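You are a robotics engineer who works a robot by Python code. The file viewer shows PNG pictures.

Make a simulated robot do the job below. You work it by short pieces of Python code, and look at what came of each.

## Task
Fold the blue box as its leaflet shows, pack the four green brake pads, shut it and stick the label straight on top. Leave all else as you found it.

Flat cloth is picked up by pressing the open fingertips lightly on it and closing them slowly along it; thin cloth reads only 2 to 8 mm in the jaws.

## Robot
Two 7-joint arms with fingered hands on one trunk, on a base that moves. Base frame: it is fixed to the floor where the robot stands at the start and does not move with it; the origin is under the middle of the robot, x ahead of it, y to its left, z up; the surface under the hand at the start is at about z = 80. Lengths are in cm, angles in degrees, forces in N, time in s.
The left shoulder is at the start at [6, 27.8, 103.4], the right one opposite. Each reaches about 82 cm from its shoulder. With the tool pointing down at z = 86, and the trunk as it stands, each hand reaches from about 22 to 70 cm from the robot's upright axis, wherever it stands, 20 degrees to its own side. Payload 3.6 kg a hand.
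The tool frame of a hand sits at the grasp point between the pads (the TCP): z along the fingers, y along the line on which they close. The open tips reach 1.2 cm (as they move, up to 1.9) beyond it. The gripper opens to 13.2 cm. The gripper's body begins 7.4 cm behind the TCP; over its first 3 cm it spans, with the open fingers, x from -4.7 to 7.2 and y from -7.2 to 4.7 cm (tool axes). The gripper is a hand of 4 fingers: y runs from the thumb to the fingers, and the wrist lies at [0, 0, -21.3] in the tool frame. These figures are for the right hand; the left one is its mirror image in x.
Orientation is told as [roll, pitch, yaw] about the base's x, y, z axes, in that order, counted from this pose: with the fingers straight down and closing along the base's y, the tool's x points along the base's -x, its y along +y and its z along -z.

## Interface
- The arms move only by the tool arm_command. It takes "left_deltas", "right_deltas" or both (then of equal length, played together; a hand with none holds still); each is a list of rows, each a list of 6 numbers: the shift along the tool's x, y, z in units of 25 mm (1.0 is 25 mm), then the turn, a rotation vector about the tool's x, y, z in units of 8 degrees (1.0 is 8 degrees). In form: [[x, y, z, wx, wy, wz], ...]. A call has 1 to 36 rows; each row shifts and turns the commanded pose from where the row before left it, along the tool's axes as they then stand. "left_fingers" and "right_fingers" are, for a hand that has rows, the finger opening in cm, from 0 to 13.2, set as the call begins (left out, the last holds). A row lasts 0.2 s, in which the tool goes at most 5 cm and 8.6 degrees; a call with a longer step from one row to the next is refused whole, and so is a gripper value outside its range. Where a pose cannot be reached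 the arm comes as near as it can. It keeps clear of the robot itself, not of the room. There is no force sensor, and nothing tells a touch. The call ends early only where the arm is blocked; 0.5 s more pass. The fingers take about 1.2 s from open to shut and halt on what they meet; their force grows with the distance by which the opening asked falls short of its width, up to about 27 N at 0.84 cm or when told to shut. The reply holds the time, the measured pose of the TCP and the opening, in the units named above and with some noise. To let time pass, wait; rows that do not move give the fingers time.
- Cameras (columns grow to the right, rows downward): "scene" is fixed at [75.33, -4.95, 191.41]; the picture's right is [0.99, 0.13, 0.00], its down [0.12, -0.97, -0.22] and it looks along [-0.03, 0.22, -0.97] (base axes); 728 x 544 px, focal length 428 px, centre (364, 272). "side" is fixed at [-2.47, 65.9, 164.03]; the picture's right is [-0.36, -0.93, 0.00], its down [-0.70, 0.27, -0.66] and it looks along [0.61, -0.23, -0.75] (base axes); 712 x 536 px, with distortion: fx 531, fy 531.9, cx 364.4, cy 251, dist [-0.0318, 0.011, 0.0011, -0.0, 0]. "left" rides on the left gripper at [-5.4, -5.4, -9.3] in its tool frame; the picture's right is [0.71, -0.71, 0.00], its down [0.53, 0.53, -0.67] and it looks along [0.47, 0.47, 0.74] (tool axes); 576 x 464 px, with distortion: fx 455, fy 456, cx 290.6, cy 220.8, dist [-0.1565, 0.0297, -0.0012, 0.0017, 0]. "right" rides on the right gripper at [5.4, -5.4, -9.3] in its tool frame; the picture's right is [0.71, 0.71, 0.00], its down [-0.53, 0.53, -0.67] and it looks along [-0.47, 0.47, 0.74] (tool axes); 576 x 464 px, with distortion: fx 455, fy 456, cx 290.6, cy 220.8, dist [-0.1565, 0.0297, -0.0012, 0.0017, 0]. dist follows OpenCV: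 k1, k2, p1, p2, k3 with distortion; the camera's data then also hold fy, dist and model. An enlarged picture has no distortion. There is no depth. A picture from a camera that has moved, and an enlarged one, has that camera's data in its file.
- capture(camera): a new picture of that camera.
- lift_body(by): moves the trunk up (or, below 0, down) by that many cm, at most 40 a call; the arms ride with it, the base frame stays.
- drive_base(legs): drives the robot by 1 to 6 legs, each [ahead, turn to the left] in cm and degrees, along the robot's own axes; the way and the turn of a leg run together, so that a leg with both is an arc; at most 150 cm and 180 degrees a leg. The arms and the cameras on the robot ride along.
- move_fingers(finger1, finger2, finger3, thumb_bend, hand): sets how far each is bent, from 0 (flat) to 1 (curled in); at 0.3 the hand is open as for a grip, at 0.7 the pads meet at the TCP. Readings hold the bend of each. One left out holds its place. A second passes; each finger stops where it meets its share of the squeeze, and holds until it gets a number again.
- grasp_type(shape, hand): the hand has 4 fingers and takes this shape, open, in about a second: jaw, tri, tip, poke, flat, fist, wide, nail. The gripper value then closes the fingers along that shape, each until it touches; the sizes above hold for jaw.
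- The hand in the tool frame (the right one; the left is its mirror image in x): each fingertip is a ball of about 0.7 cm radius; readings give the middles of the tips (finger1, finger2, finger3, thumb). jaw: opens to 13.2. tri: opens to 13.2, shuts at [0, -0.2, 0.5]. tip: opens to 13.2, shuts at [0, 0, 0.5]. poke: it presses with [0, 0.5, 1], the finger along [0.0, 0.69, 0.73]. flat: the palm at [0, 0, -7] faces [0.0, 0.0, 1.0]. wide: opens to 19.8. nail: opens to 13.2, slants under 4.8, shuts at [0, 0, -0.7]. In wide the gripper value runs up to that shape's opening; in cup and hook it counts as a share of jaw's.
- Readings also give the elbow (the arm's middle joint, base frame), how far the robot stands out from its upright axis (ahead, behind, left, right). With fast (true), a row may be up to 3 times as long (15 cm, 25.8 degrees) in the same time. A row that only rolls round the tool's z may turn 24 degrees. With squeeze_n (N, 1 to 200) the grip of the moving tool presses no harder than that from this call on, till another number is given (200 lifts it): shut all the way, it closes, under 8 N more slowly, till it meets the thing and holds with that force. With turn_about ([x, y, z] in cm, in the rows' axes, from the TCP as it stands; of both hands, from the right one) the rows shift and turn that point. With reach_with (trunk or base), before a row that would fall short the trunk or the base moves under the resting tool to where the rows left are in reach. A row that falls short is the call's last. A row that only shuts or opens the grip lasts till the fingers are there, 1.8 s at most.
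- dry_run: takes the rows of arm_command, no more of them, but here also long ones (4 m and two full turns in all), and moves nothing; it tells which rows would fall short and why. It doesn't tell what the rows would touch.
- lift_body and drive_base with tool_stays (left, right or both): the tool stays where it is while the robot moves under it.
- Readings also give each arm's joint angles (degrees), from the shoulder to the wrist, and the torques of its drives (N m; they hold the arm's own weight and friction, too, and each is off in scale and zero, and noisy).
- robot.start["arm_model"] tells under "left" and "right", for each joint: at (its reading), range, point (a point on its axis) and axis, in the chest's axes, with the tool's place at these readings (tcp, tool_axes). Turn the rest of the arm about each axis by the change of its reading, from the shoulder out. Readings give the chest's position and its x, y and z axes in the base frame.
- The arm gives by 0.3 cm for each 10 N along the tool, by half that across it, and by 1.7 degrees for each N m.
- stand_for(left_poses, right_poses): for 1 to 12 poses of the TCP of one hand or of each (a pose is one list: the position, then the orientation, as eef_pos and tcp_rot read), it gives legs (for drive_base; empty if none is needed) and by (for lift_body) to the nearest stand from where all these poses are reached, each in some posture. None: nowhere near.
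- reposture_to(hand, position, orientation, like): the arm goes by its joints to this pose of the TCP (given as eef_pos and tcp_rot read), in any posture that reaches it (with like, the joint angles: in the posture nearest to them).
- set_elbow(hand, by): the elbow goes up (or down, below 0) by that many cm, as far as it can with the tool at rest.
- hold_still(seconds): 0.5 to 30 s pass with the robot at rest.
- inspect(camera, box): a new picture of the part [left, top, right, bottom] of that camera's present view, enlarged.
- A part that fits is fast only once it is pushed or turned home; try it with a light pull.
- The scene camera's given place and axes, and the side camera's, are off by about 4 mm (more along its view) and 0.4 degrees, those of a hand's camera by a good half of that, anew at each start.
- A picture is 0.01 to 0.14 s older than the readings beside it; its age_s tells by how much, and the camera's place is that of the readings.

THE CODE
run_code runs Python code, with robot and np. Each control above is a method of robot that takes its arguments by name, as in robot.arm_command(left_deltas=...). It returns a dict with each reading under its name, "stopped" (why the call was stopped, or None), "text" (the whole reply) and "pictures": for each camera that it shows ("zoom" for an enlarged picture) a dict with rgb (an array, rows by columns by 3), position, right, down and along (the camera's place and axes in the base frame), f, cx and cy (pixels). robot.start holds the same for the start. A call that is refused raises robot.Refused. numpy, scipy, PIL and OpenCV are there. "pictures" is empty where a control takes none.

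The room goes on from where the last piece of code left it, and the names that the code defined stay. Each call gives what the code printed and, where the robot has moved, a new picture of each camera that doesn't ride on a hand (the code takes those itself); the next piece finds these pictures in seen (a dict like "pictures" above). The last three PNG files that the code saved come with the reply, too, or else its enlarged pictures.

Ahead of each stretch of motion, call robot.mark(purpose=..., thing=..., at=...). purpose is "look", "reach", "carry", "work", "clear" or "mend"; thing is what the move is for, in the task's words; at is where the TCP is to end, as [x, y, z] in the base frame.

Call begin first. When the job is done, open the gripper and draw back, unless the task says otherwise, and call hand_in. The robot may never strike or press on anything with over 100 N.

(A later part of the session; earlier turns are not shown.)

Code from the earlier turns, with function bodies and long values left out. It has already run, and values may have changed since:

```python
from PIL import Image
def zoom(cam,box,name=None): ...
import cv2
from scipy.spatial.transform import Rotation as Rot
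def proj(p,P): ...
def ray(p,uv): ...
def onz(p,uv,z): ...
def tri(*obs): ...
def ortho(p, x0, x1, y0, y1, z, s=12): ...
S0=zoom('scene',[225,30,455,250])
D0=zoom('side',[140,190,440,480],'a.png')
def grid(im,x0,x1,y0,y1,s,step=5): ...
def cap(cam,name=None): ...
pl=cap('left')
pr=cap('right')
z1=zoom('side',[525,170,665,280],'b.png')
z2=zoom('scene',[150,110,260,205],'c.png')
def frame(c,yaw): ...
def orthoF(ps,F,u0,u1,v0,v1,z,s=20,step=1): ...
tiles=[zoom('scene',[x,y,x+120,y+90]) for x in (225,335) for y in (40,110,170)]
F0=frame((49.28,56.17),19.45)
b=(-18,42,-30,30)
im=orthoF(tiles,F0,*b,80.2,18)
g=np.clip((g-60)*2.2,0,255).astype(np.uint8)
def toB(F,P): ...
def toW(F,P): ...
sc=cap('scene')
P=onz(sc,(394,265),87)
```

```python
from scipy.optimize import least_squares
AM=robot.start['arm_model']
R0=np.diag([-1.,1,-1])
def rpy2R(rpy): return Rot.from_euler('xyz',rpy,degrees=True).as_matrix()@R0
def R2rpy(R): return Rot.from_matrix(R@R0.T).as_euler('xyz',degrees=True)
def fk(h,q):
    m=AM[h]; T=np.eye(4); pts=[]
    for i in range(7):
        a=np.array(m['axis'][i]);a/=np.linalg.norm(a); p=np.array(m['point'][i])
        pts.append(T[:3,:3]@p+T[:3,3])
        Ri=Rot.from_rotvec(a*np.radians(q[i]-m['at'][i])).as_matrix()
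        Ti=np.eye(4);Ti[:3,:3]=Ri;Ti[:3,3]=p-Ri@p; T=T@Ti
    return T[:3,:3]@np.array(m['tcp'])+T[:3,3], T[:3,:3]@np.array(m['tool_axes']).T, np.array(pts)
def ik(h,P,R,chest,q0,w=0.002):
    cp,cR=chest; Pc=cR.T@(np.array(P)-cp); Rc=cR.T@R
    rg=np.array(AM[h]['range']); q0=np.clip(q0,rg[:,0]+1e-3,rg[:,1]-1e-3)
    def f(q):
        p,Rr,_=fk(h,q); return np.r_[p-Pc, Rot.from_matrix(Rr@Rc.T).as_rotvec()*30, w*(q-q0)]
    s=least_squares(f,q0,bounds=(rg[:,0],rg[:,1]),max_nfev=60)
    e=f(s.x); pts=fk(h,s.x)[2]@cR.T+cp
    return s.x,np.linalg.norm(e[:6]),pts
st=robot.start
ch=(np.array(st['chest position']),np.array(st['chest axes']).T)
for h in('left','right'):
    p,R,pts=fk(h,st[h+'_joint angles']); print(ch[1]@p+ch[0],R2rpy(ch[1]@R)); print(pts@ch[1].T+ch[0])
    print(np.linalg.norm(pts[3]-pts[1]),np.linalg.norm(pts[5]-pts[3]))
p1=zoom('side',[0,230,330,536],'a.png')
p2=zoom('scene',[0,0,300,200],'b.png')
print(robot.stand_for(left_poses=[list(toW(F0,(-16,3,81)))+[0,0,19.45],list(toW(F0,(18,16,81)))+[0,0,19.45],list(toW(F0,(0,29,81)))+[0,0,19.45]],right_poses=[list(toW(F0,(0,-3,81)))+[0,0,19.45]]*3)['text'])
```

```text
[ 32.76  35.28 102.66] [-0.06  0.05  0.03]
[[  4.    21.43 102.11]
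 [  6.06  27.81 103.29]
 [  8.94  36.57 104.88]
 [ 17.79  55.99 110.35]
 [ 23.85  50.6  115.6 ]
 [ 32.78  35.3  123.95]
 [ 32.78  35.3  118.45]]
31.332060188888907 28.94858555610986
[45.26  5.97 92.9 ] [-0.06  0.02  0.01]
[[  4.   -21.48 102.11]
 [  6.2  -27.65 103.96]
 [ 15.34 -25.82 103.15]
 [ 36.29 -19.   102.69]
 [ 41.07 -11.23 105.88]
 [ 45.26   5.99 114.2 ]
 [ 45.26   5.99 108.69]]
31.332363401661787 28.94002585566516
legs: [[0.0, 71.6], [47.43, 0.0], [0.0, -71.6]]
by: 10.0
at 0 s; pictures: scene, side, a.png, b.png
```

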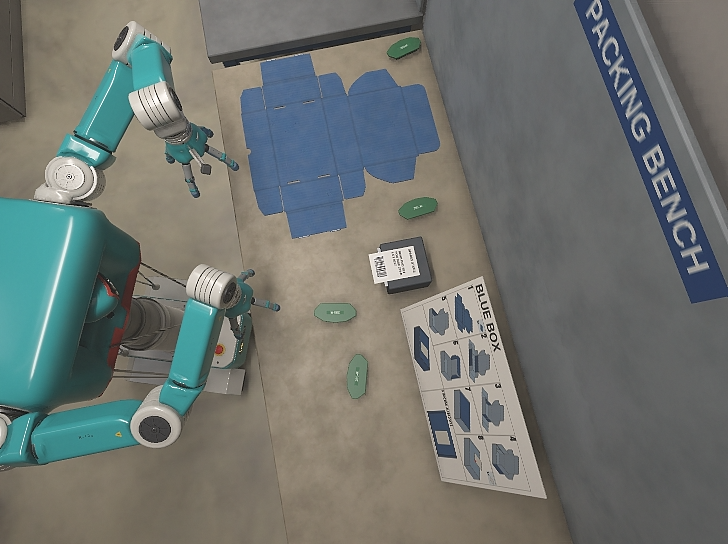

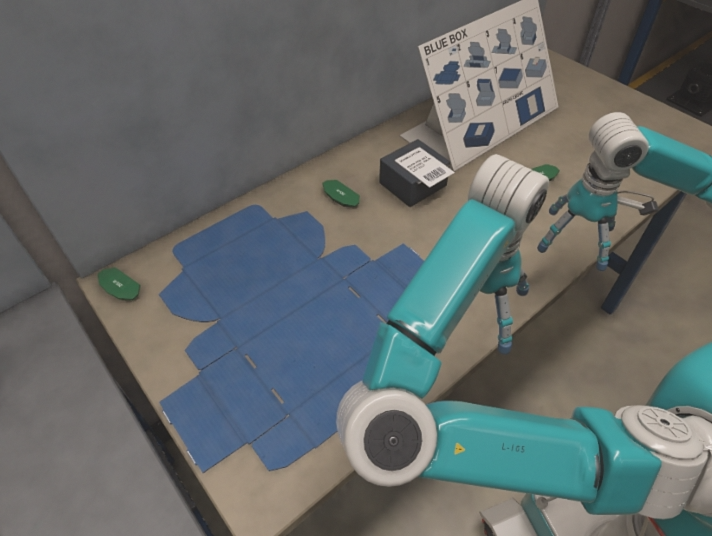

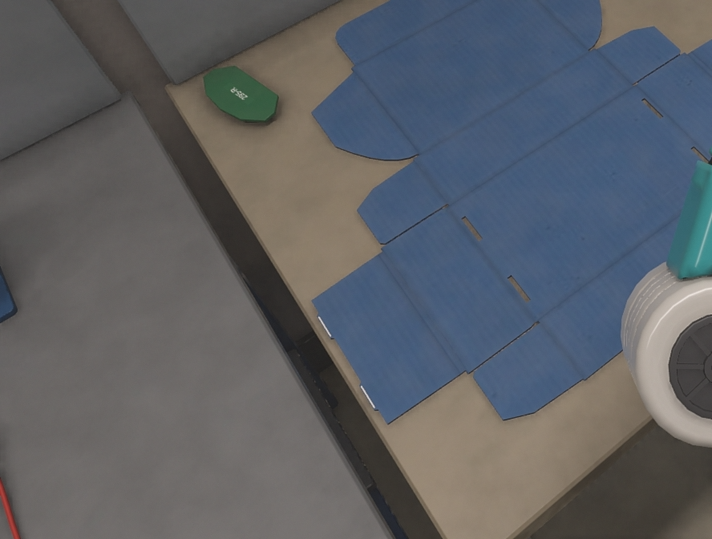

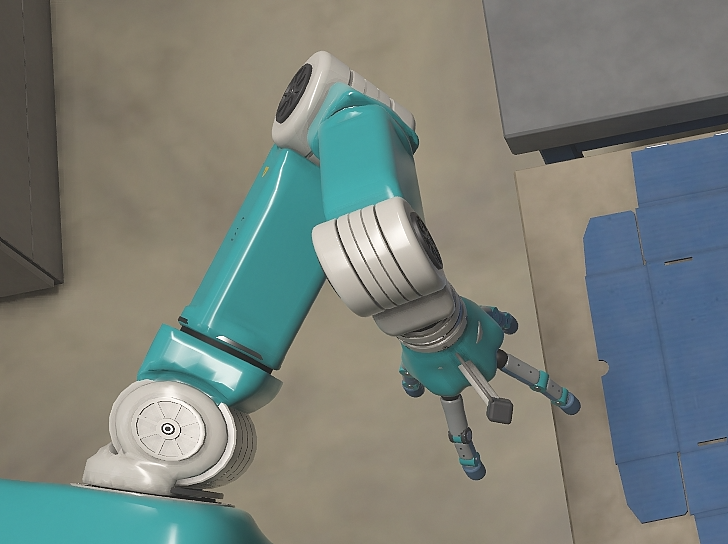

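```python
def mkR(z,y):
    z=np.array(z,float);z/=np.linalg.norm(z); y=np.array(y,float); y=y-z*(y@z); y/=np.linalg.norm(y)
    return np.stack([np.cross(y,z),y,z],1)
def dirv(tilt,az):  # tool z: tilt from straight down, toward azimuth az (box frame)
    t,a=np.radians([tilt,az]); return np.array([np.sin(t)*np.cos(a),np.sin(t)*np.sin(a),-np.cos(t)])
tests=[('left',(-14.5,5,81),dirv(15,0),(1,0,0)),('left',(-11,5,88),dirv(15,0),(1,0,0)),
('left',(19,15,81),dirv(20,-90),(0,-1,0)),('left',(19,15,84),dirv(60,-70),(0,-1,0)),('left',(6,15,90),dirv(70,-90),(0,0,1)),
('left',(0,27,81),dirv(15,-90),(0,-1,0)),('left',(0,12,95),dirv(15,-90),(0,-1,0)),('left',(35,23,82),dirv(25,0),(0,1,0)),
('right',(0,-4,81),dirv(25,60),(0,1,0)),('right',(0,-27,81),dirv(15,90),(0,1,0)),('right',(27.6,-27,82),dirv(0,0),(0,1,0)),('right',(2,-67,82),dirv(0,0),(1,0,0)),('right',(12,-42,87),dirv(80,0),(0,0,1))]
for us,lift in[(-50,10),(-50,20),(-46,15)]:
    print(us,lift)
    chest=(ch[0]+[us,0,lift],ch[1])
    for h,P,z,y in tests:
        best=None
        for q0 in([50,40,-30,100,-50,90,0],[50,40,-30,100,50,-90,0],[40,20,0,90,0,60,0],[40,20,0,90,0,-60,0],[50,40,-30,100,-50,90,150],[50,40,-30,100,50,-90,-150]):
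            q,e,pts=ik(h,P,mkR(z,y),chest,np.array(q0,float))
            if best is None or e<best[1]-0.05: best=(q,e,pts)
        print(h,P,np.round(best[0]),round(best[1],1),best[2][3].round())
```

```text
-50 10
left (-14.5, 5, 81) [  78.   29.  -84.  120. -123.   88.  -71.] 0.0 [-14.  33. 106.]
left (-11, 5, 88) [  82.   32.  -74.  118. -114.   93.  -79.] 0.0 [-13.  34. 109.]
left (19, 15, 81) [ 85.  16. -83.  11. -62.  71.  96.] 3.3 [-13.  25. 107.]
left (19, 15, 84) [ 68.  26. -42.  25. -60.  61.  58.] 0.0 [-15.  33. 102.]
left (6, 15, 90) [ 57.  47. -50.  68. -41.  63.  94.] 0.0 [-21.  45. 101.]
left (0, 27, 81) [ 53.  56. -48.  92. -97.  80. 130.] 0.0 [-24.  49. 103.]
left (0, 12, 95) [ 71.  40. -43.  94. -97.  98. 152.] 0.0 [-16.  40. 106.]
left (35, 23, 82) [ 85.  17. -88.  11. -83.  44. -77.] 9.5 [-13.  26. 107.]
right (0, -4, 81) [ 121.   19. -143.   95.   20.    3.   81.] 0.0 [-15. -23. 125.]
right (0, -27, 81) [ 54.  57. -50.  92. -97.  79. 130.] 0.0 [-23. -49. 103.]
right (27.6, -27, 82) [ 86.  21. -83.  11. -82.  70.  97.] 9.8 [-13. -27. 109.]
right (2, -67, 82) [ 65.  55. -28.  11.  59. -83. -35.] 0.7 [-20. -48. 108.]
right (12, -42, 87) [ 15.  41.  -9.  96.   1. -23.  41.] 0.0 [-37. -48.  89.]
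-50 20
left (-14.5, 5, 81) [  72.   25.  -96.  109. -134.   78.  -71.] 0.0 [-15.  32. 111.]
left (-11, 5, 88) [  77.   29.  -86.  112. -125.   82.  -78.] 0.0 [-14.  33. 115.]
left (19, 15, 81) [ 76.  13. -82.  11. -65.  61.  94.] 5.6 [-15.  25. 113.]
left (19, 15, 84) [ 66.  19. -58.  11. -39.  57.  41.] 2.8 [-16.  30. 109.]
left (6, 15, 90) [ 52.  36. -47.  50. -46.  69.  81.] 0.0 [-21.  41. 106.]
left (0, 27, 81) [ 51.  51. -59.  81. -99.  67. 124.] 0.0 [-23.  47. 110.]
left (0, 12, 95) [ 78.  46. -74.  92. -90.  70. 150.] 0.0 [-16.  41. 119.]
left (35, 23, 82) [ 77.  15. -83.  11. -91.  36. -75.] 11.9 [-14.  26. 113.]
right (0, -4, 81) [ 105.   14. -142.   83.   24.   -1.   70.] 0.0 [-13. -23. 126.]
right (0, -27, 81) [  50.   51.  -58.   81. -100.   68.  124.] 0.0 [-24. -47. 109.]
right (27.6, -27, 82) [ 78.  18. -79.  11. -87.  61.  97.] 11.7 [-14. -27. 114.]
right (2, -67, 82) [ 56.  51. -34.  11.  68. -71. -35.] 2.7 [-21. -47. 113.]
right (12, -42, 87) [15. 29. -7. 79. -8. -7. 39.] 0.0 [-38. -43.  95.]
-46 15
left (-14.5, 5, 81) [  75.   25.  -93.  121. -131.   86.  -64.] 0.0 [-11.  32. 108.]
left (-11, 5, 88) [  79.   29.  -82.  122. -121.   91.  -71.] 0.0 [-10.  33. 111.]
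left (19, 15, 81) [ 80.  14. -77.  11. -69.  69.  95.] 1.1 [-10.  25. 110.]
left (19, 15, 84) [ 57.  31. -45.  43. -60.  53.  61.] 0.0 [-15.  38. 102.]
left (6, 15, 90) [ 50.  50. -53.  75. -40.  57.  89.] 0.0 [-19.  47. 104.]
left (0, 27, 81) [ 57.  63. -69.  98. -94.  63. 134.] 0.0 [-20.  51. 111.]
left (0, 12, 95) [  62.   40.  -44.  104. -103.   96.  157.] 0.0 [-14.  41. 107.]
left (35, 23, 82) [ 81.  16. -86.  11. -86.  43. -76.] 7.1 [-10.  26. 110.]
right (0, -4, 81) [ 111.   22. -136.  100.   39.  -10.   54.] 0.0 [ -9. -25. 126.]
right (0, -27, 81) [  41.   54.  -42.   98. -106.   80.  131.] 0.0 [-23. -50. 103.]
right (27.6, -27, 82) [ 82.  20. -84.  11. -81.  68.  97.] 7.4 [ -9. -27. 111.]
right (2, -67, 82) [ 47.  59. -19.  31.  61. -84. -28.] 0.0 [-22. -51. 108.]
right (12, -42, 87) [  7.  35.  -6.  97.  -4. -17.  40.] 0.0 [-38. -46.  91.]
at 0 s; pictures: none, as the robot has not moved
```

```python
tgt=toW(F0,(-50,-2,0)); x,y,hd=st['robot x, y, heading']
d=tgt[:2]-[x,y]; a=np.degrees(np.arctan2(d[1],d[0])); print(d,a)
robot.mark(purpose='reach',thing='blue box',at=[float(v) for v in toW(F0,(-5,4,103))])
r=robot.lift_body(by=10); print(r['text'])
r=robot.drive_base(legs=[[0,float(a-hd)],[float(np.linalg.norm(d)),0],[0,float(19.45-a)]]); print(r['text'])
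last=r
```

```text
[ 2.87 37.4 ] 85.61340941419593
time: 1.7
left_eef_pos: [32.88, 35.2, 112.5]
left_tcp_rot: [0.1, 0.4, 0.0]
left_gripper_width: 13.19
left_shape: jaw
left_bend: [0.3, 0.3, 0.3, 0.3]
left_fingertips: [[-7.33, 0.05, 0.55], [0.01, 7.29, 0.5], [7.26, 0.03, 0.44], [0.04, -7.29, 0.49]]
left_joint angles: [72.7, 87.0, -29.8, 119.1, -61.5, 115.3, -31.3]
left_joint torques: [8.18, 5.07, 6.55, -2.67, 0.11, 0.19, 0.04]
left_elbow: [17.55, 55.54, 120.44]
right_eef_pos: [45.38, 6.11, 102.71]
right_tcp_rot: [0.0, -0.1, -0.1]
right_gripper_width: 13.2
right_shape: jaw
right_bend: [0.3, 0.3, 0.3, 0.3]
right_fingertips: [[7.23, 0.01, 0.55], [-0.01, 7.19, 0.49], [-7.26, 0.0, 0.52], [0.03, -7.23, 0.56]]
right_joint angles: [90.8, 4.5, -43.3, 66.2, 71.5, -114.9, -17.1]
right_joint torques: [13.69, 4.03, 3.72, 3.07, 0.18, -0.07, -0.03]
right_elbow: [34.69, -18.56, 112.87]
trunk travel left (down, up): [-40.0, 27.6]
robot x, y, heading: [-0.07, 0.23, 0.1]
stands out: [53.4, 25.0, 62.6, 35.3]
chest position: [1.03, 0.06, 112.23]
chest axes: [[0.9992, 0.0, -0.0394], [0.0, 1.0, -0.0001], [0.0394, 0.0001, 0.9992]]
time: 11.5
left_eef_pos: [22.65, 81.88, 112.57]
left_tcp_rot: [0.0, 0.3, 18.7]
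left_gripper_width: 13.19
left_shape: jaw
left_bend: [0.3, 0.3, 0.3, 0.3]
left_fingertips: [[-7.33, 0.05, 0.55], [0.01, 7.29, 0.5], [7.26, 0.03, 0.44], [0.04, -7.29, 0.49]]
left_joint angles: [72.7, 86.9, -29.7, 119.0, -61.6, 115.4, -31.4]
left_joint torques: [7.59, 5.4, 6.47, -1.86, 0.07, 0.07, 0.05]
left_elbow: [1.37, 96.02, 120.56]
right_eef_pos: [43.76, 58.07, 102.78]
right_tcp_rot: [0.0, -0.2, 18.7]
right_gripper_width: 13.2
right_shape: jaw
right_bend: [0.3, 0.3, 0.3, 0.3]
right_fingertips: [[7.23, 0.01, 0.55], [-0.01, 7.19, 0.49], [-7.26, 0.0, 0.52], [0.03, -7.23, 0.56]]
right_joint angles: [90.8, 4.5, -43.2, 66.3, 71.6, -115.1, -17.0]
right_joint torques: [12.47, 4.3, 3.29, 3.6, 0.19, -0.04, -0.07]
right_elbow: [41.54, 31.83, 112.97]
trunk travel left (down, up): [-40.0, 27.6]
robot x, y, heading: [2.44, 38.24, 18.7]
stands out: [53.3, 26.0, 62.6, 35.4]
chest position: [3.7, 38.27, 112.27]
chest axes: [[0.9467, 0.3197, -0.0392], [-0.32, 0.9474, 0.0], [0.0371, 0.0125, 0.9992]]
at 11 s; pictures: scene, side
```

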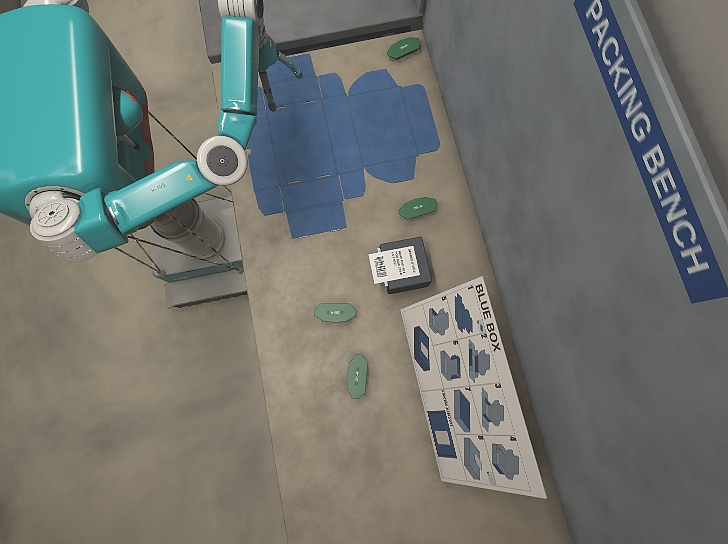

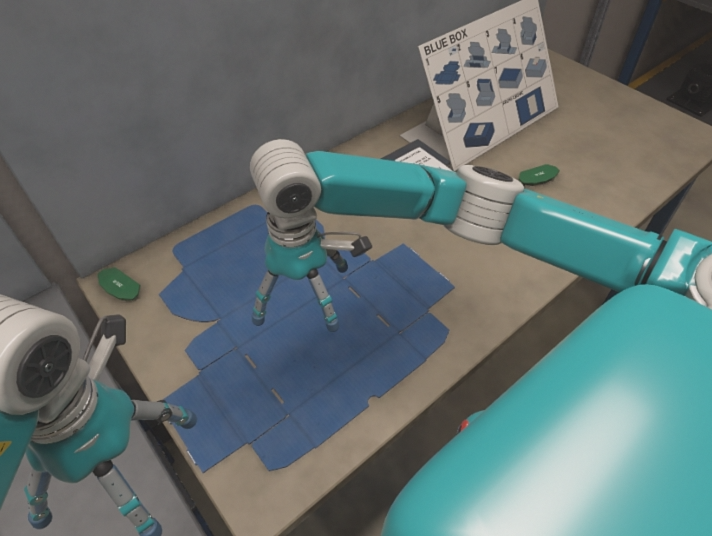

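```python
robot.mark(purpose='reach',thing='blue box front wall',at=[float(v) for v in toW(F0,(-16,5,81))])
r=robot.grasp_type(shape='nail',hand='left'); print(r['text']); last=r
zoom('side',[0,300,240,536],'a.png')
pl=cap('left'); pr=cap('right')
Image.fromarray(np.hstack([pl['rgb'],pr['rgb']])).save('b.png')
```

```text
time: 12.4
left_eef_pos: [22.63, 81.88, 112.58]
left_tcp_rot: [0.0, 0.3, 18.7]
left_gripper_width: 13.19
left_shape: nail
left_bend: [0.08, 0.3, 0.08, 0.24]
left_fingertips: [[-9.33, 0.02, -0.77], [0.01, 7.29, 0.5], [9.42, -0.04, -0.74], [0.04, -7.29, 0.49]]
left_joint angles: [72.7, 86.9, -29.7, 119.0, -61.6, 115.4, -31.4]
left_joint torques: [7.56, 5.46, 6.31, -2.17, 0.07, 0.08, 0.04]
left_elbow: [1.37, 96.02, 120.56]
right_eef_pos: [43.75, 58.07, 102.79]
right_tcp_rot: [0.0, -0.2, 18.7]
right_gripper_width: 13.2
right_shape: jaw
right_bend: [0.3, 0.3, 0.3, 0.3]
right_fingertips: [[7.23, 0.01, 0.55], [-0.01, 7.19, 0.49], [-7.26, 0.0, 0.52], [0.03, -7.23, 0.56]]
right_joint angles: [90.8, 4.6, -43.2, 66.3, 71.6, -115.1, -17.0]
right_joint torques: [13.23, 4.12, 3.38, 3.57, 0.19, 0.07, -0.03]
right_elbow: [41.54, 31.83, 112.97]
trunk travel left (down, up): [-40.0, 27.6]
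robot x, y, heading: [2.44, 38.24, 18.7]
stands out: [53.3, 25.8, 62.6, 35.3]
chest position: [3.68, 38.27, 112.27]
chest axes: [[0.9467, 0.3197, -0.0391], [-0.3199, 0.9474, -0.0001], [0.037, 0.0126, 0.9992]]
at 12 s; pictures: scene, side, a.png, b.png
```

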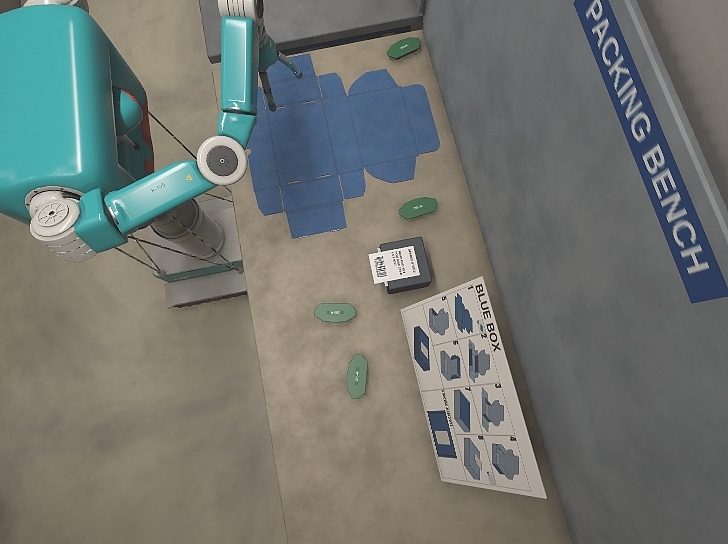

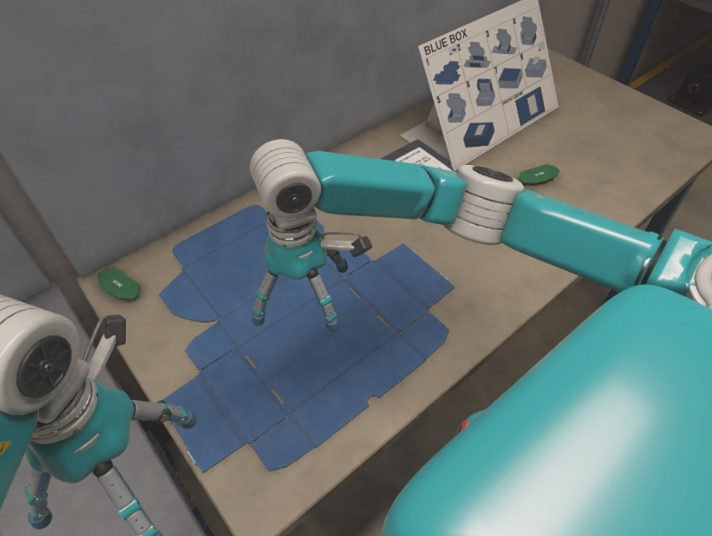

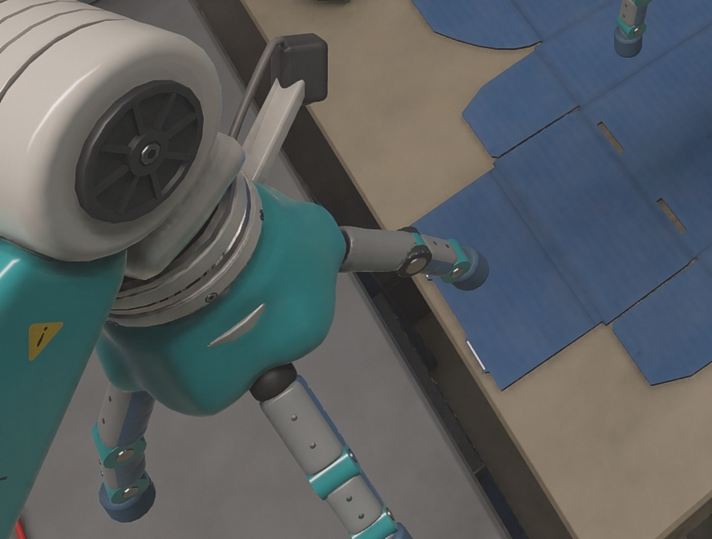

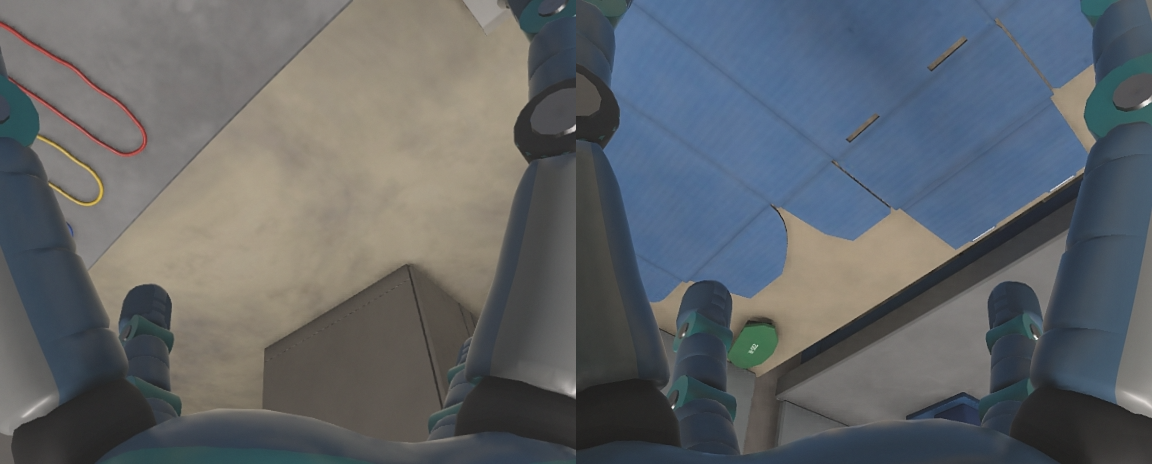

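```python
R1=zoom('right',[140,0,520,300],'a.png')
D1=zoom('side',[150,190,470,480],'b.png')
D2=zoom('side',[235,240,375,345],'c.png')
print({k:(v if k!='rgb' else v.shape) for k,v in R1.items()})
def tips(r,h):
    R=rpy2R(r[h+'_tcp_rot']); return np.array(r[h+'_fingertips'])@R.T+np.array(r[h+'_eef_pos'])
print(proj(D2,tips(last,'right')))
```

```text
{'position': array([ 40.5 ,  51.3 , 112.23]), 'right': array([-0.9 ,  0.44, -0.  ]), 'down': array([0.33, 0.67, 0.67]), 'along': array([ 0.3 ,  0.6 , -0.74]), 'f': 642.7, 'cx': 225.7, 'cy': 340.1, 'age_s': 0.033, 'rgb': (461, 576, 3)}
[[490.85 434.02]
 [121.61 401.14]
 [197.25 116.17]
 [538.47 143.9 ]]
at 12 s; pictures: a.png, b.png, c.png
```

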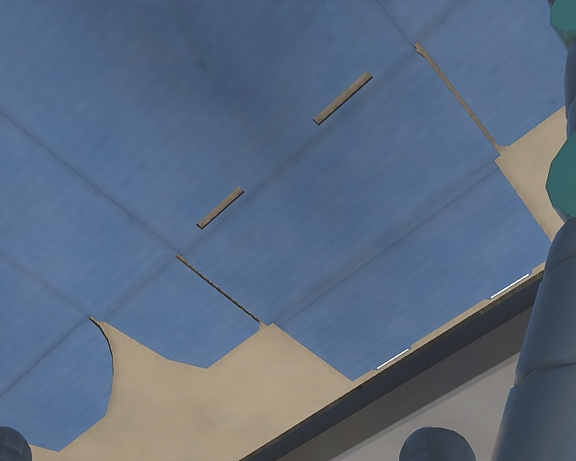

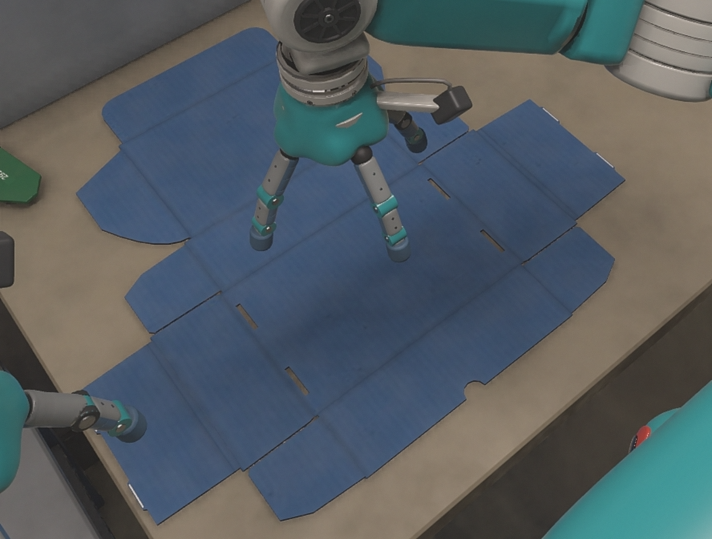

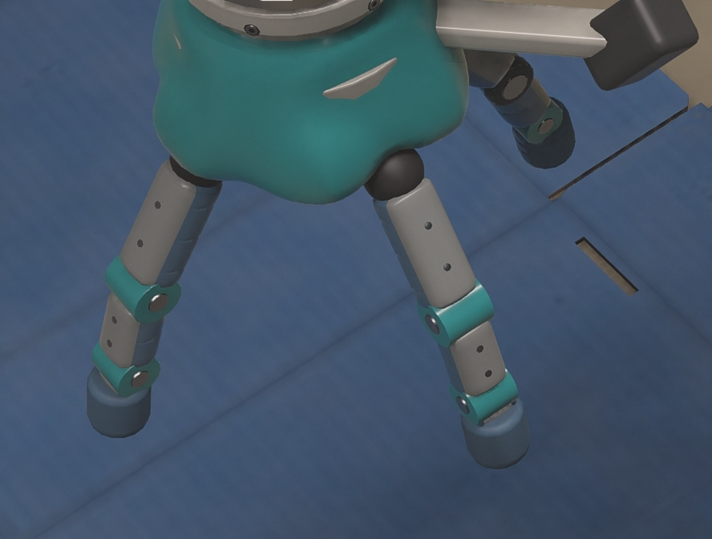

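```python
CAL={'scene':np.zeros(6),'side':np.zeros(6),'left':np.zeros(6),'right':np.zeros(6)}
def fix(p,cam,c=None):
    c=CAL[cam] if c is None else c
    A=np.stack([p['right'],p['down'],p['along']],1)
    A2=A@Rot.from_rotvec(np.radians(c[3:])).as_matrix()
    q=dict(p); q['position']=np.array(p['position'])+A@c[:3]; q['right'],q['down'],q['along']=A2.T
    return q
PL={'sLF':[('scene',S0,(214.5,190.5)),('side',D1,(296.5,381)),('right',R1,(343,98))],
'sLB':[('scene',S0,(286.5,177)),('side',D1,(246.5,316)),('right',R1,(220,207))],
'sRF':[('scene',S0,(249,376)),('side',D1,(492,240))],
'sRB':[('scene',S0,(324,360.5)),('side',D1,(439,188))],
'iLB':[('scene',S0,(290,58.5)),('right',R1,(353,381)),('side',D0,(115,394))],
'eLB':[('scene',S0,(353,105)),('right',R1,(207,368)),('side',D1,(125,296))],
'eLF':[('scene',S0,(124,148)),('side',D1,(281,519.5))],
'iRB':[('scene',S0,(381,488.5)),('side',D1,(529,100))],
'iRF':[('scene',S0,(246,515.5)),('side',D1,(624,180))],
'wL':[('scene',S0,(476,96)),('side',D1,(77,193))],
'wR':[('scene',S0,(546,368)),('side',D0,(388,41))]}
KN=[]
tl=tips(st,'left'); tr=tips(st,'right'); t2=tips(last,'right')
print(proj(z2,tl),proj(z1,tr))
KN+=[('scene',z2,(540,328),tl[0]),('scene',z2,(312,481),tl[3]),('scene',z2,(166,287),tl[2]),('scene',z2,(394,138),tl[1])]
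KN+=[('side',z1,(388,470),tr[0]),('side',z1,(96,381),tr[1]),('side',z1,(151,201),tr[2])]
KN+=[('side',D2,(497,438),t2[0]),('side',D2,(119,408),t2[1]),('side',D2,(546,143),t2[3])]
def bundle(zprior=None):
    cams=list(CAL); names=list(PL)
    x0=np.r_[np.zeros(24),80.2,np.concatenate([onz(PL[n][0][1],PL[n][0][2],80.2)[:2] for n in names])]
    sig={'scene':[.4,.4,.7,.4,.4,.4],'side':[.4,.4,.7,.4,.4,.4],'left':[.22,.22,.3,.22,.22,.22],'right':[.22,.22,.3,.22,.22,.22]}
    def res(x):
        C={c:x[6*i:6*i+6] for i,c in enumerate(cams)}; o=[C[c]/sig[c] for c in cams]
        def e(c,p,uv,P,s):
            q=fix(p,c,C[c]); d=(np.array(P)-q['position'])@q['along']
            return (proj(q,P)-uv)*d/p['f']/s
        for i,n in enumerate(names):
            P=[x[25+2*i],x[26+2*i],x[24]]
            for c,p,uv in PL[n]: o.append(e(c,p,uv,P,0.09))
        for c,p,uv,P in KN: o.append(e(c,p,uv,P,0.13))
        if zprior: o.append([(x[24]-zprior[0])/zprior[1]])
        return np.concatenate(o)
    s=least_squares(res,x0); x=s.x; cov=np.linalg.inv(s.jac.T@s.jac)
    for i,c in enumerate(cams): CAL[c]=x[6*i:6*i+6]; print(c,CAL[c])
    print('z',x[24],np.sqrt(cov[24,24]),'rms',np.sqrt(np.mean(s.fun**2)),np.abs(s.fun).max())
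    return {n:np.array([x[25+2*i],x[26+2*i],x[24]]) for i,n in enumerate(names)}
PT=bundle()
c=np.mean([PT[k] for k in('sLF','sLB','sRF','sRB')],0); dv=PT['sLF']+PT['sLB']-PT['sRF']-PT['sRB']+2*(PT['iLB']-PT['iRB'])
yaw=np.degrees(np.arctan2(-dv[0],dv[1])); print(c,yaw)
FB=frame(c,yaw)
for n in PT: print(n,toB(FB,PT[n]))
```

```text
[[521.88 337.53]
 [377.31 151.22]
 [159.09 293.57]
 [298.37 486.91]] [[379.33 469.32]
 [ 96.35 381.26]
 [148.53 204.83]
 [417.47 282.72]]
scene [-0.49 -0.04  1.19 -0.17 -0.33  0.27]
side [-0.14  0.06  0.24  0.07  0.05  0.09]
left [ 0.  0.  0. -0.  0. -0.]
right [ 0.17 -0.05  0.55  0.17  0.03  0.02]
z 80.39461646630556 0.16980964688496114 rms 0.6372616614698716 1.8362558628044898
[48.7  55.41 80.39] 19.024046935373846
sLF [-4.3  11.89 80.39]
sLB [ 4.29 11.84 80.39]
sRF [ -4.27 -11.88  80.39]
sRB [  4.27 -11.85  80.39]
iLB [ 7.49 27.77 80.39]
eLB [13.77 19.76 80.39]
eLF [-13.78  19.77  80.39]
iRB [  7.49 -27.83  80.39]
iRF [ -7.45 -27.8   80.39]
wL [28.31 17.8  80.39]
wR [ 28.36 -17.82  80.39]
at 12 s; pictures: none, as the robot has not moved
```

```python
from scipy.spatial.transform import Slerp
ZT=80.3
def pose(r,h): return np.array(r[h+'_eef_pos'],float),rpy2R(r[h+'_tcp_rot'])
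CMD={h:pose(last,h) for h in('left','right')}
def W(P,R=None,F=None):
    F=F or FB
    return (toW(F,P),F[1]@R)
def Bp(pr,F=None):
    F=F or FB
    return toB(F,pr[0]),F[1].T@pr[1]
def seglen(a,b,step,ang): 
    return max(np.linalg.norm(b[0]-a[0])/step,np.degrees((Rot.from_matrix(a[1].T@b[1])).magnitude())/ang,1e-6)
def interp(a,b,t):
    w=Rot.from_matrix(a[1].T@b[1]).as_rotvec(); return a[0]+(b[0]-a[0])*t,a[1]@Rot.from_rotvec(w*t).as_matrix()
def plen(a,wps,step,ang):
    P=[a]+list(wps); return np.array([seglen(P[i],P[i+1],step,ang) for i in range(len(wps))])
def sample(a,wps,n,step,ang):
    P=[a]+list(wps); L=plen(a,wps,step,ang); C=np.r_[0,np.cumsum(L)]; out=[]
    for k in range(1,n+1):
        s=C[-1]*k/n; i=min(np.searchsorted(C,s,side='left')-1,len(L)-1); i=max(i,0)
        out.append(interp(P[i],P[i+1],(s-C[i])/L[i]))
    return out
def torows(a,ps):
    rows=[]
    for b in ps:
        rows.append([float(v) for v in np.r_[a[1].T@(b[0]-a[0])/2.5,np.degrees(Rot.from_matrix(a[1].T@b[1]).as_rotvec())/8]]); a=b
    return rows
def show(r):
    if r.get('stopped'): print('STOPPED',r['stopped'])
    for h in('left','right'):
        p,R=pose(r,h); c=CMD[h]
        print(h,'B',toB(FB,p),'err',FB[1].T@(p-c[0]),'ang %.1f'%np.degrees(Rot.from_matrix(R.T@c[1]).magnitude()),'w',r[h+'_gripper_width'],'q',np.round(r[h+'_joint angles']).astype(int).tolist())
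def go(left=None,right=None,lf=None,rf=None,step=3.0,ang=7.5,n=None,dry=False,exact=False,quiet=False,**kw):
    global last
    T={h:w for h,w in(('left',left),('right',right)) if w is not None}
    if exact: S=T
    else:
        N=max([int(np.ceil(plen(CMD[h],w,step,ang).sum())) for h,w in T.items()]+[n or 1])
        S={h:sample(CMD[h],w,N,step,ang) for h,w in T.items()}
    N=len(next(iter(S.values())))
    if dry:
        k=max(1,int(np.ceil(N/36))); idx=list(range(N-1,-1,-k))[::-1]
        r=robot.dry_run(**{h+'_deltas':torows(CMD[h],[s[i] for i in idx]) for h,s in S.items()}); print(N,'rows;',r['text']); return r
    for i in range(0,N,36):
        a={h+'_deltas':torows(CMD[h],s[i:i+36]) for h,s in S.items()}
        if lf is not None and i==0: a['left_fingers']=lf
        if rf is not None and i==0: a['right_fingers']=rf
        r=robot.arm_command(**a,**kw); last=r
        for h,s in S.items(): CMD[h]=s[i:i+36][-1]
        if r.get('stopped') or 'short' in r['text']:
            print(r['text']); 
            for h in S: CMD[h]=pose(r,h)
            break
    if not quiet: show(r)
    return r
def mark(purpose,thing,P): robot.mark(purpose=purpose,thing=thing,at=[round(float(v),1) for v in P])
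def tipsB(h,r=None): return toB(FB,tips(r or last,h))
def diagR(h,z,camdir):
    # orientation with the hand camera's side toward camdir
    z=np.array(z,float);z/=np.linalg.norm(z); c=np.array(camdir,float); c=c-z*(c@z); c/=np.linalg.norm(c); s=np.cross(z,c)
    if h=='right': x=(c+s)/2**.5; y=np.cross(z,x)
    else: y=(-c-np.cross(z,c))/2**.5; x=np.cross(y,z)
    return np.stack([x,y,z],1)
RH=diagR('right',dirv(38,72),(0,0,1)); print(RH@[5.4,-5.4,-9.3]); print(diagR('left',dirv(38,-72),(0,0,1))@[-5.4,-5.4,-9.3])
RF=mkR(dirv(12,0),(1,0,0))
print(Bp(CMD['left']),Bp(CMD['right']))
go(left=[W((-14.5,7,85),RF)],right=[W((0,-2,86),RH)],dry=True)
```

```text
[ 0.09  0.28 12.03]
[ 0.09 -0.28 12.03]
(array([-16.02,  33.53, 112.58]), array([[-1.  ,  0.01, -0.01],
       [ 0.01,  1.  ,  0.  ],
       [ 0.01, -0.  , -1.  ]])) (array([ -3.81,   4.13, 102.79]), array([[-1.  ,  0.01,  0.  ],
       [ 0.01,  1.  , -0.  ],
       [-0.  ,  0.  , -1.  ]]))
21 rows; every row is in reach
left fingertips at the last pose, as now bent (base frame): [[35.6, 48.3, 85.9], [39.5, 59.6, 86.2], [29.4, 66.1, 85.9], [26.0, 55.0, 83.1]]
right fingertips at the last pose, as now bent (base frame): [[54.3, 57.9, 88.9], [54.5, 49.9, 82.6], [44.3, 49.7, 82.6], [44.1, 57.8, 88.9]]
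at 12 s; pictures: scene, side
```

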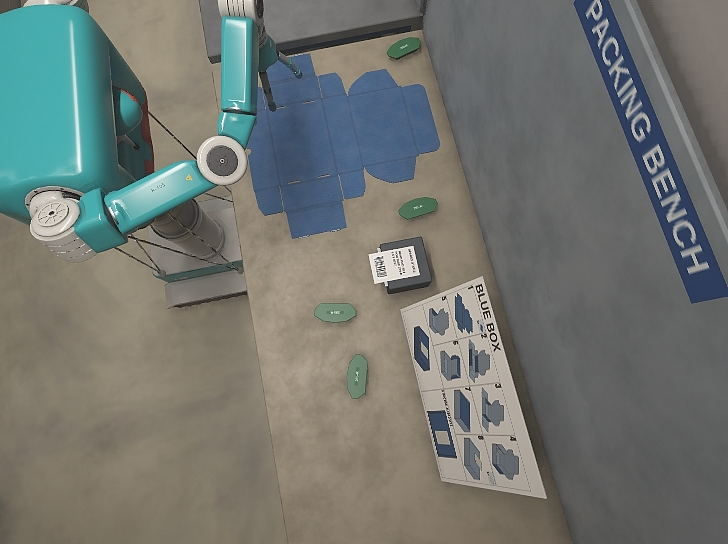

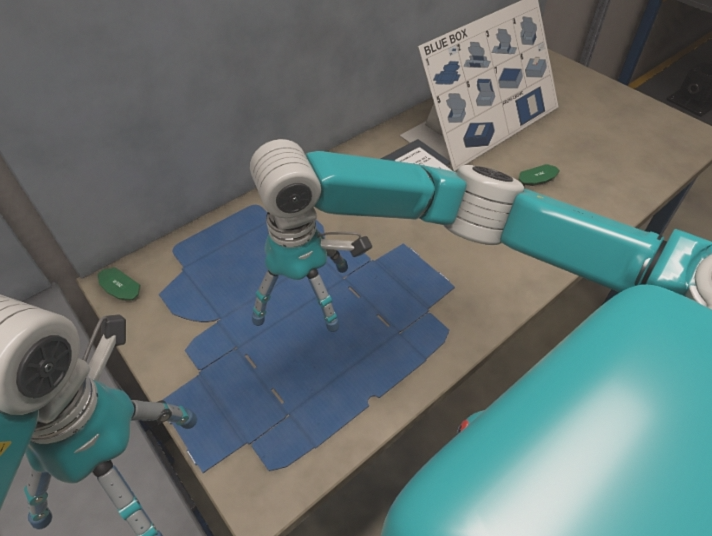

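```python
def chest(r=None):
    r=r or last; return np.array(r['chest position']),np.array(r['chest axes']).T
def track(h,wps,chs=None,q=None,start=None,step=5,ang=12,pr=True):
    q=np.array(last[h+'_joint angles']) if q is None else q; a=start or CMD[h]
    for w in wps:
        n=int(np.ceil(seglen(a,w,step,ang))); em=0
        for k in range(1,n+1):
            b=interp(a,w,k/n); q,e,pts=ik(h,b[0],b[1],chs or chest(),q); em=max(em,e)
        a=w
        if pr: print(h,toB(FB,w[0]),'q',np.round(q),'err %.1f'%em,'elbow',toB(FB,pts[3]).round(),'wrist',toB(FB,pts[5]).round())
    return q
track('right',[W((0,-2,85),RH)]); track('left',[W((-14.5,7,84),RF)])
mark('reach','blue box',W((-14.5,7,84),RF)[0])
go(left=[W((-14.5,7,84),RF)],right=[W((0,-2,85),RH)],lf=4.0,rf=4.5)
print(last['left_fingertips'],last['left_bend'],last['right_fingertips'])
print(tipsB('left'),tipsB('right'))
pl=cap('left'); pr=cap('right')
Image.fromarray(np.hstack([pl['rgb'],pr['rgb']])).save('a.png')
zoom('side',[250,280,450,450],'b.png')
```

```text
right [ 0. -2. 85.] q [ 38.   5. -21.  94.  43. -90. 106.] err 0.0 elbow [-25. -29.  89.] wrist [ -4. -14. 102.]
left [-14.5   7.   84. ] q [  67.   35.  -73.  125. -120.   96.  -80.] err 0.0 elbow [-16.  36. 104.] wrist [-19.   7. 105.]
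left B [-14.61   7.08  84.32] err [-0.11  0.08  0.32] ang 0.2 w 3.93 q [72, 36, -77, 126, -118, 92, -77]
right B [ 0.01 -2.02 85.22] err [ 0.01 -0.02  0.22] ang 0.2 w 4.52 q [48, 23, -40, 95, 60, -73, 120]
[[-9.33, 0.02, -0.77], [-0.01, 2.73, -0.6], [9.42, -0.04, -0.74], [-0.06, -2.66, -0.62]] [0.06, 0.62, 0.07, 0.51] [[2.94, -0.05, 0.41], [0.03, 2.89, 0.54], [-2.86, -0.06, 0.53], [-0.03, -2.91, 0.49]]
[[-14.76  -2.26  85.06]
 [-12.07   7.06  85.48]
 [-14.81  16.49  85.05]
 [-17.35   7.02  84.36]] [[ 2.54 -0.82 86.2 ]
 [ 1.59 -3.85 83.54]
 [-2.34 -2.55 83.58]
 [-1.38  0.43 86.1 ]]
at 18 s; pictures: scene, side, a.png, b.png
```

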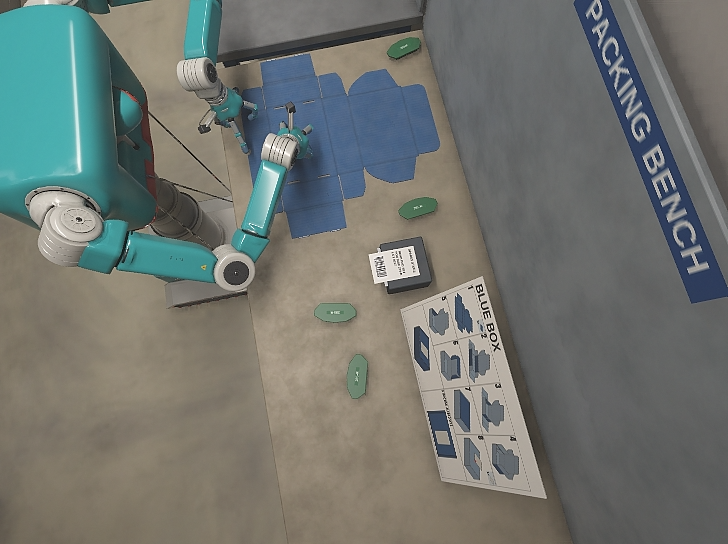

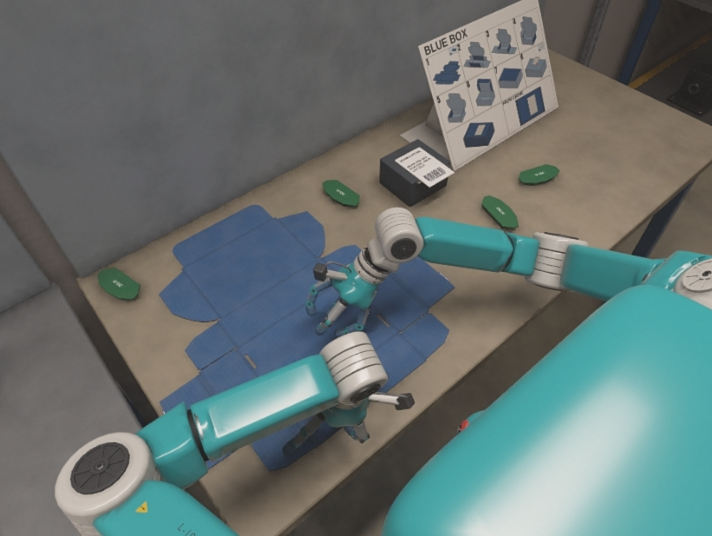

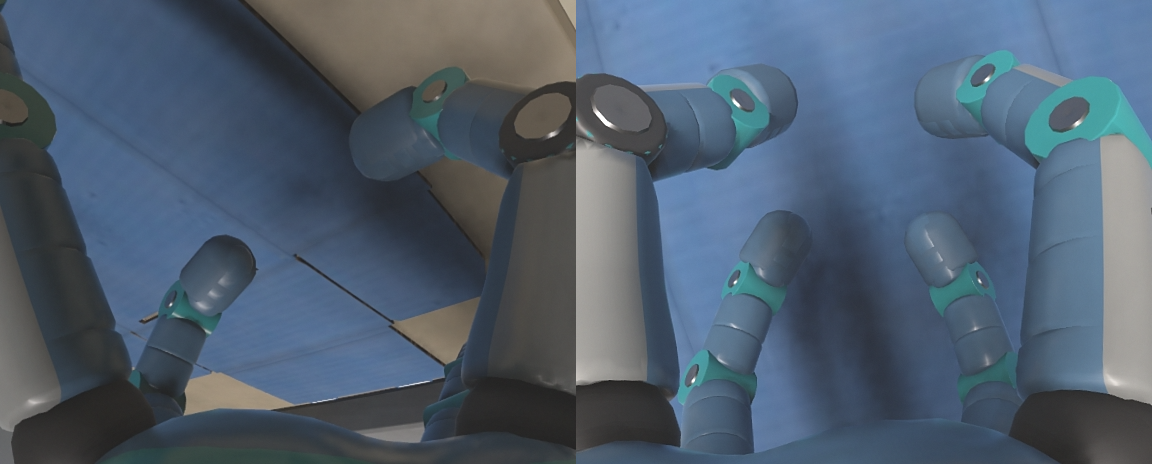

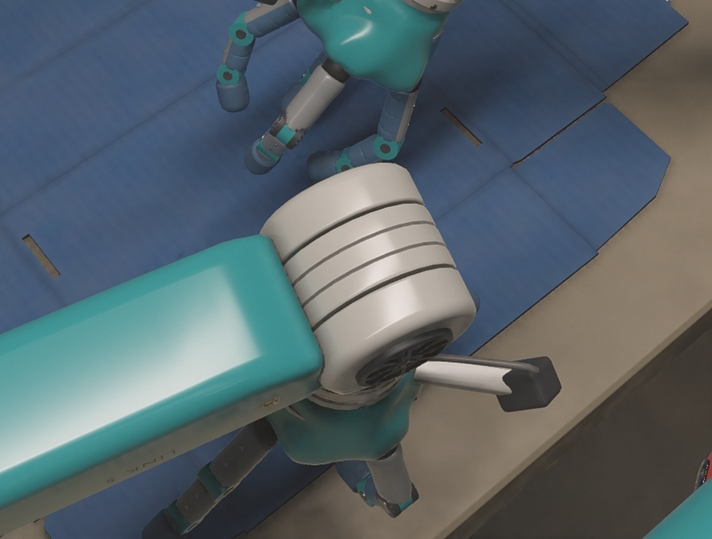

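```python
A1=zoom('left',[140,215,290,345],'a.png')
A2=zoom('left',[330,50,500,200],'b.png')
A3=zoom('left',[200,0,576,400],'c.png')
R=rpy2R(last['left_tcp_rot']); P=np.array(last['left_eef_pos'])
print(proj(A1,tips(last,'left')[1]),proj(A2,tips(last,'left')[3]),A1['f'],A2['f'])
def toolpt(p,uv,h='left',x=0.0,r=None):
    P,R=pose(r or last,h); o,d=ray(p,uv); o=R.T@(o-P); d=R.T@d; return o+d*(x-o[0])/d[0]
for uv in [(433,92),(541,117),(173,299)]: print(toolpt(pl,uv,x=-0.85))
```

```text
[334.   196.74] [161.97 339.41] 1566.3 1317.7
[-0.85 -4.58 -1.15]
[-0.85 -5.77 -3.59]
[-0.85  3.92 -1.39]
at 18 s; pictures: a.png, b.png, c.png
```

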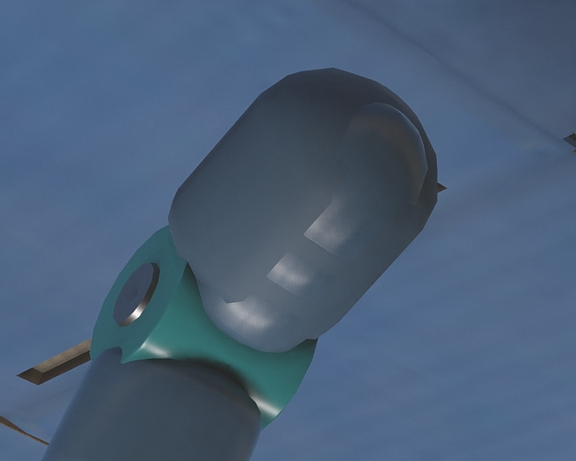

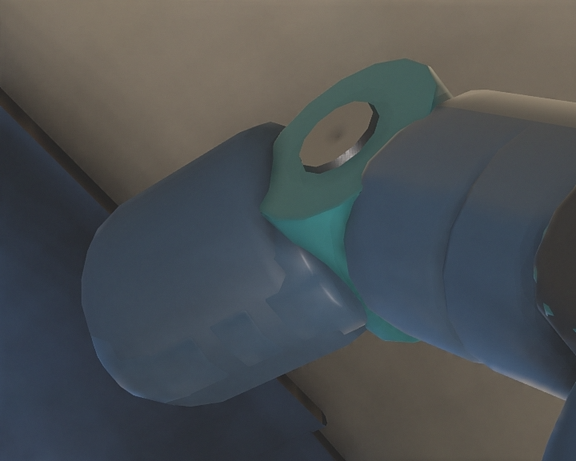

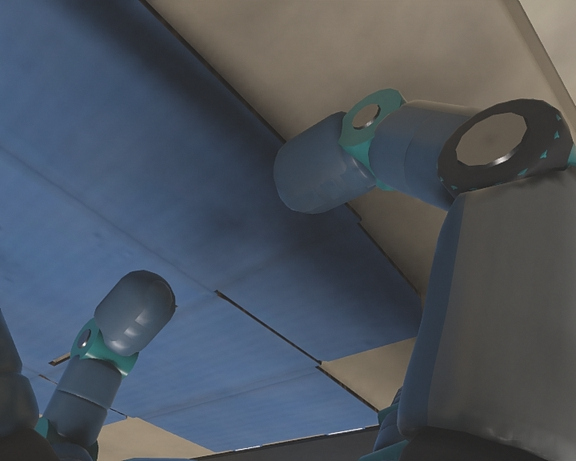

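```python
for n,uv in [('slit end',(217,292)),('side wall corner',(317,366)),('wall corner',(359,218)),('edge',(150,12)),('edge',(275,136))]:
    print(n,toB(FB,onz(A3,uv,ZT)))
print('slot end',toB(FB,onz(A1,(25,378),ZT)))
# level the two lower tips and go down
t=tipsB('right'); print(t[1],t[2])
p0=Bp(CMD['right'])[0]; low=(t[1][2]+t[2][2])/2-toB(FB,pose(last,'right')[0])[2]
zc=ZT+0.7-low; print(zc)
mark('reach','blue box base',W((0,-2,zc),RH)[0])
go(right=[W((0,-2,zc+0.3),RH)],step=1.5); print(last['right_fingertips'],last['right_joint torques'],tipsB('right')[1:3])
go(right=[W((0,-2,zc-0.1),RH)],step=1.5); print(last['right_fingertips'],last['right_joint torques'],tipsB('right')[1:3])
```

```text
slit end [-8.48 12.38 80.3 ]
side wall corner [-8.18 20.04 80.3 ]
wall corner [-15.72  12.07  80.3 ]
edge [-15.67   2.88  80.3 ]
edge [-15.68   7.7   80.3 ]
slot end [ 5.84 11.91 80.3 ]
[ 1.59 -3.85 83.54] [-2.34 -2.55 83.58]
82.65628982062977
left B [-14.6    7.07  84.31] err [-0.1   0.07  0.31] ang 0.2 w 3.93 q [72, 36, -77, 126, -118, 92, -77]
right B [ 0.08 -2.06 83.23] err [ 0.08 -0.06  0.27] ang 0.3 w 4.52 q [47, 22, -41, 93, 59, -71, 119]
[[2.94, -0.05, 0.41], [0.03, 2.89, 0.54], [-2.86, -0.06, 0.53], [-0.03, -2.91, 0.49]] [10.95, 1.11, 3.31, 5.01, 0.1, 0.5, -0.07] [[ 1.66 -3.89 81.55]
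 [-2.27 -2.6  81.59]]
left B [-14.61   7.06  84.31] err [-0.11  0.06  0.31] ang 0.2 w 3.93 q [72, 36, -77, 126, -118, 92, -77]
right B [-0.08 -1.89 82.81] err [-0.08  0.11  0.25] ang 0.3 w 4.52 q [46, 22, -42, 93, 58, -71, 118]
[[2.94, -0.05, 0.41], [0.03, 2.89, 0.54], [-2.86, -0.06, 0.53], [-0.03, -2.91, 0.49]] [11.37, 0.9, 3.18, 5.41, 0.13, 0.5, -0.02] [[ 1.5  -3.72 81.13]
 [-2.43 -2.43 81.17]]
at 19 s; pictures: scene, side
```

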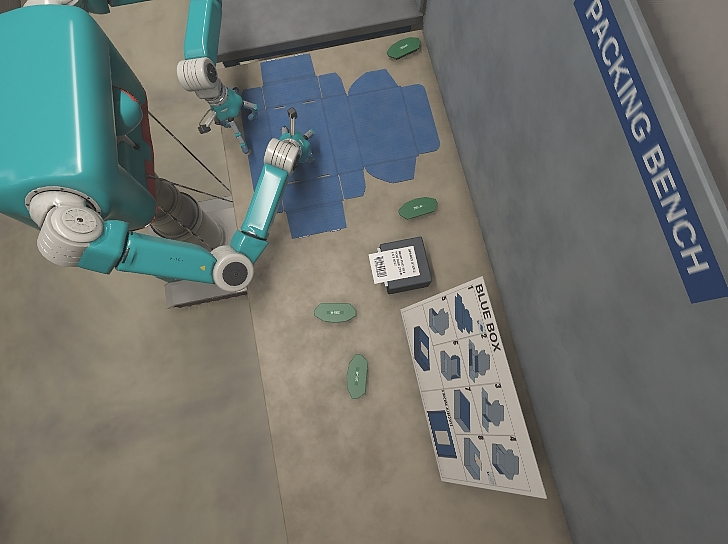

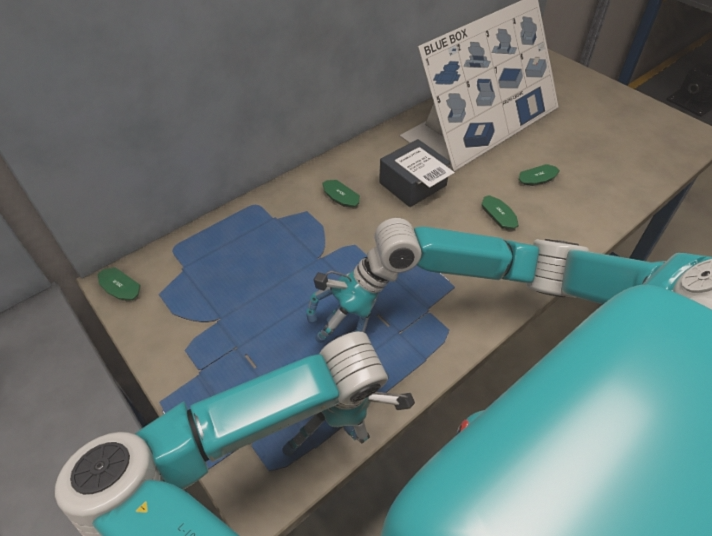

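```python
def sync(*hs):
    for h in hs or('left','right'): CMD[h]=pose(last,h)
sync()
def rel(h,d,F=None):
    F=F or FB
    return (CMD[h][0]+F[1]@np.array(d,float),CMD[h][1])
go(right=[rel('right',(0,0,-0.45))],step=1.5); print(last['right_fingertips'],last['right_joint torques'],tipsB('right')[1:3])
pr=cap('right','a.png')
```

```text
left B [-14.65   7.07  84.34] err [-0.04  0.    0.03] ang 0.0 w 3.93 q [72, 36, -77, 126, -118, 92, -77]
right B [-0.23 -2.01 82.62] err [-0.15 -0.12  0.26] ang 0.2 w 4.52 q [46, 22, -42, 93, 58, -70, 118]
[[2.94, -0.05, 0.41], [-0.01, 2.81, 0.47], [-2.8, -0.05, 0.56], [-0.03, -2.91, 0.49]] [8.57, 3.04, 1.41, 3.83, 0.15, -0.16, -0.05] [[ 1.26 -3.83 81.01]
 [-2.51 -2.51 80.98]]
at 20 s; pictures: scene, side, a.png
```

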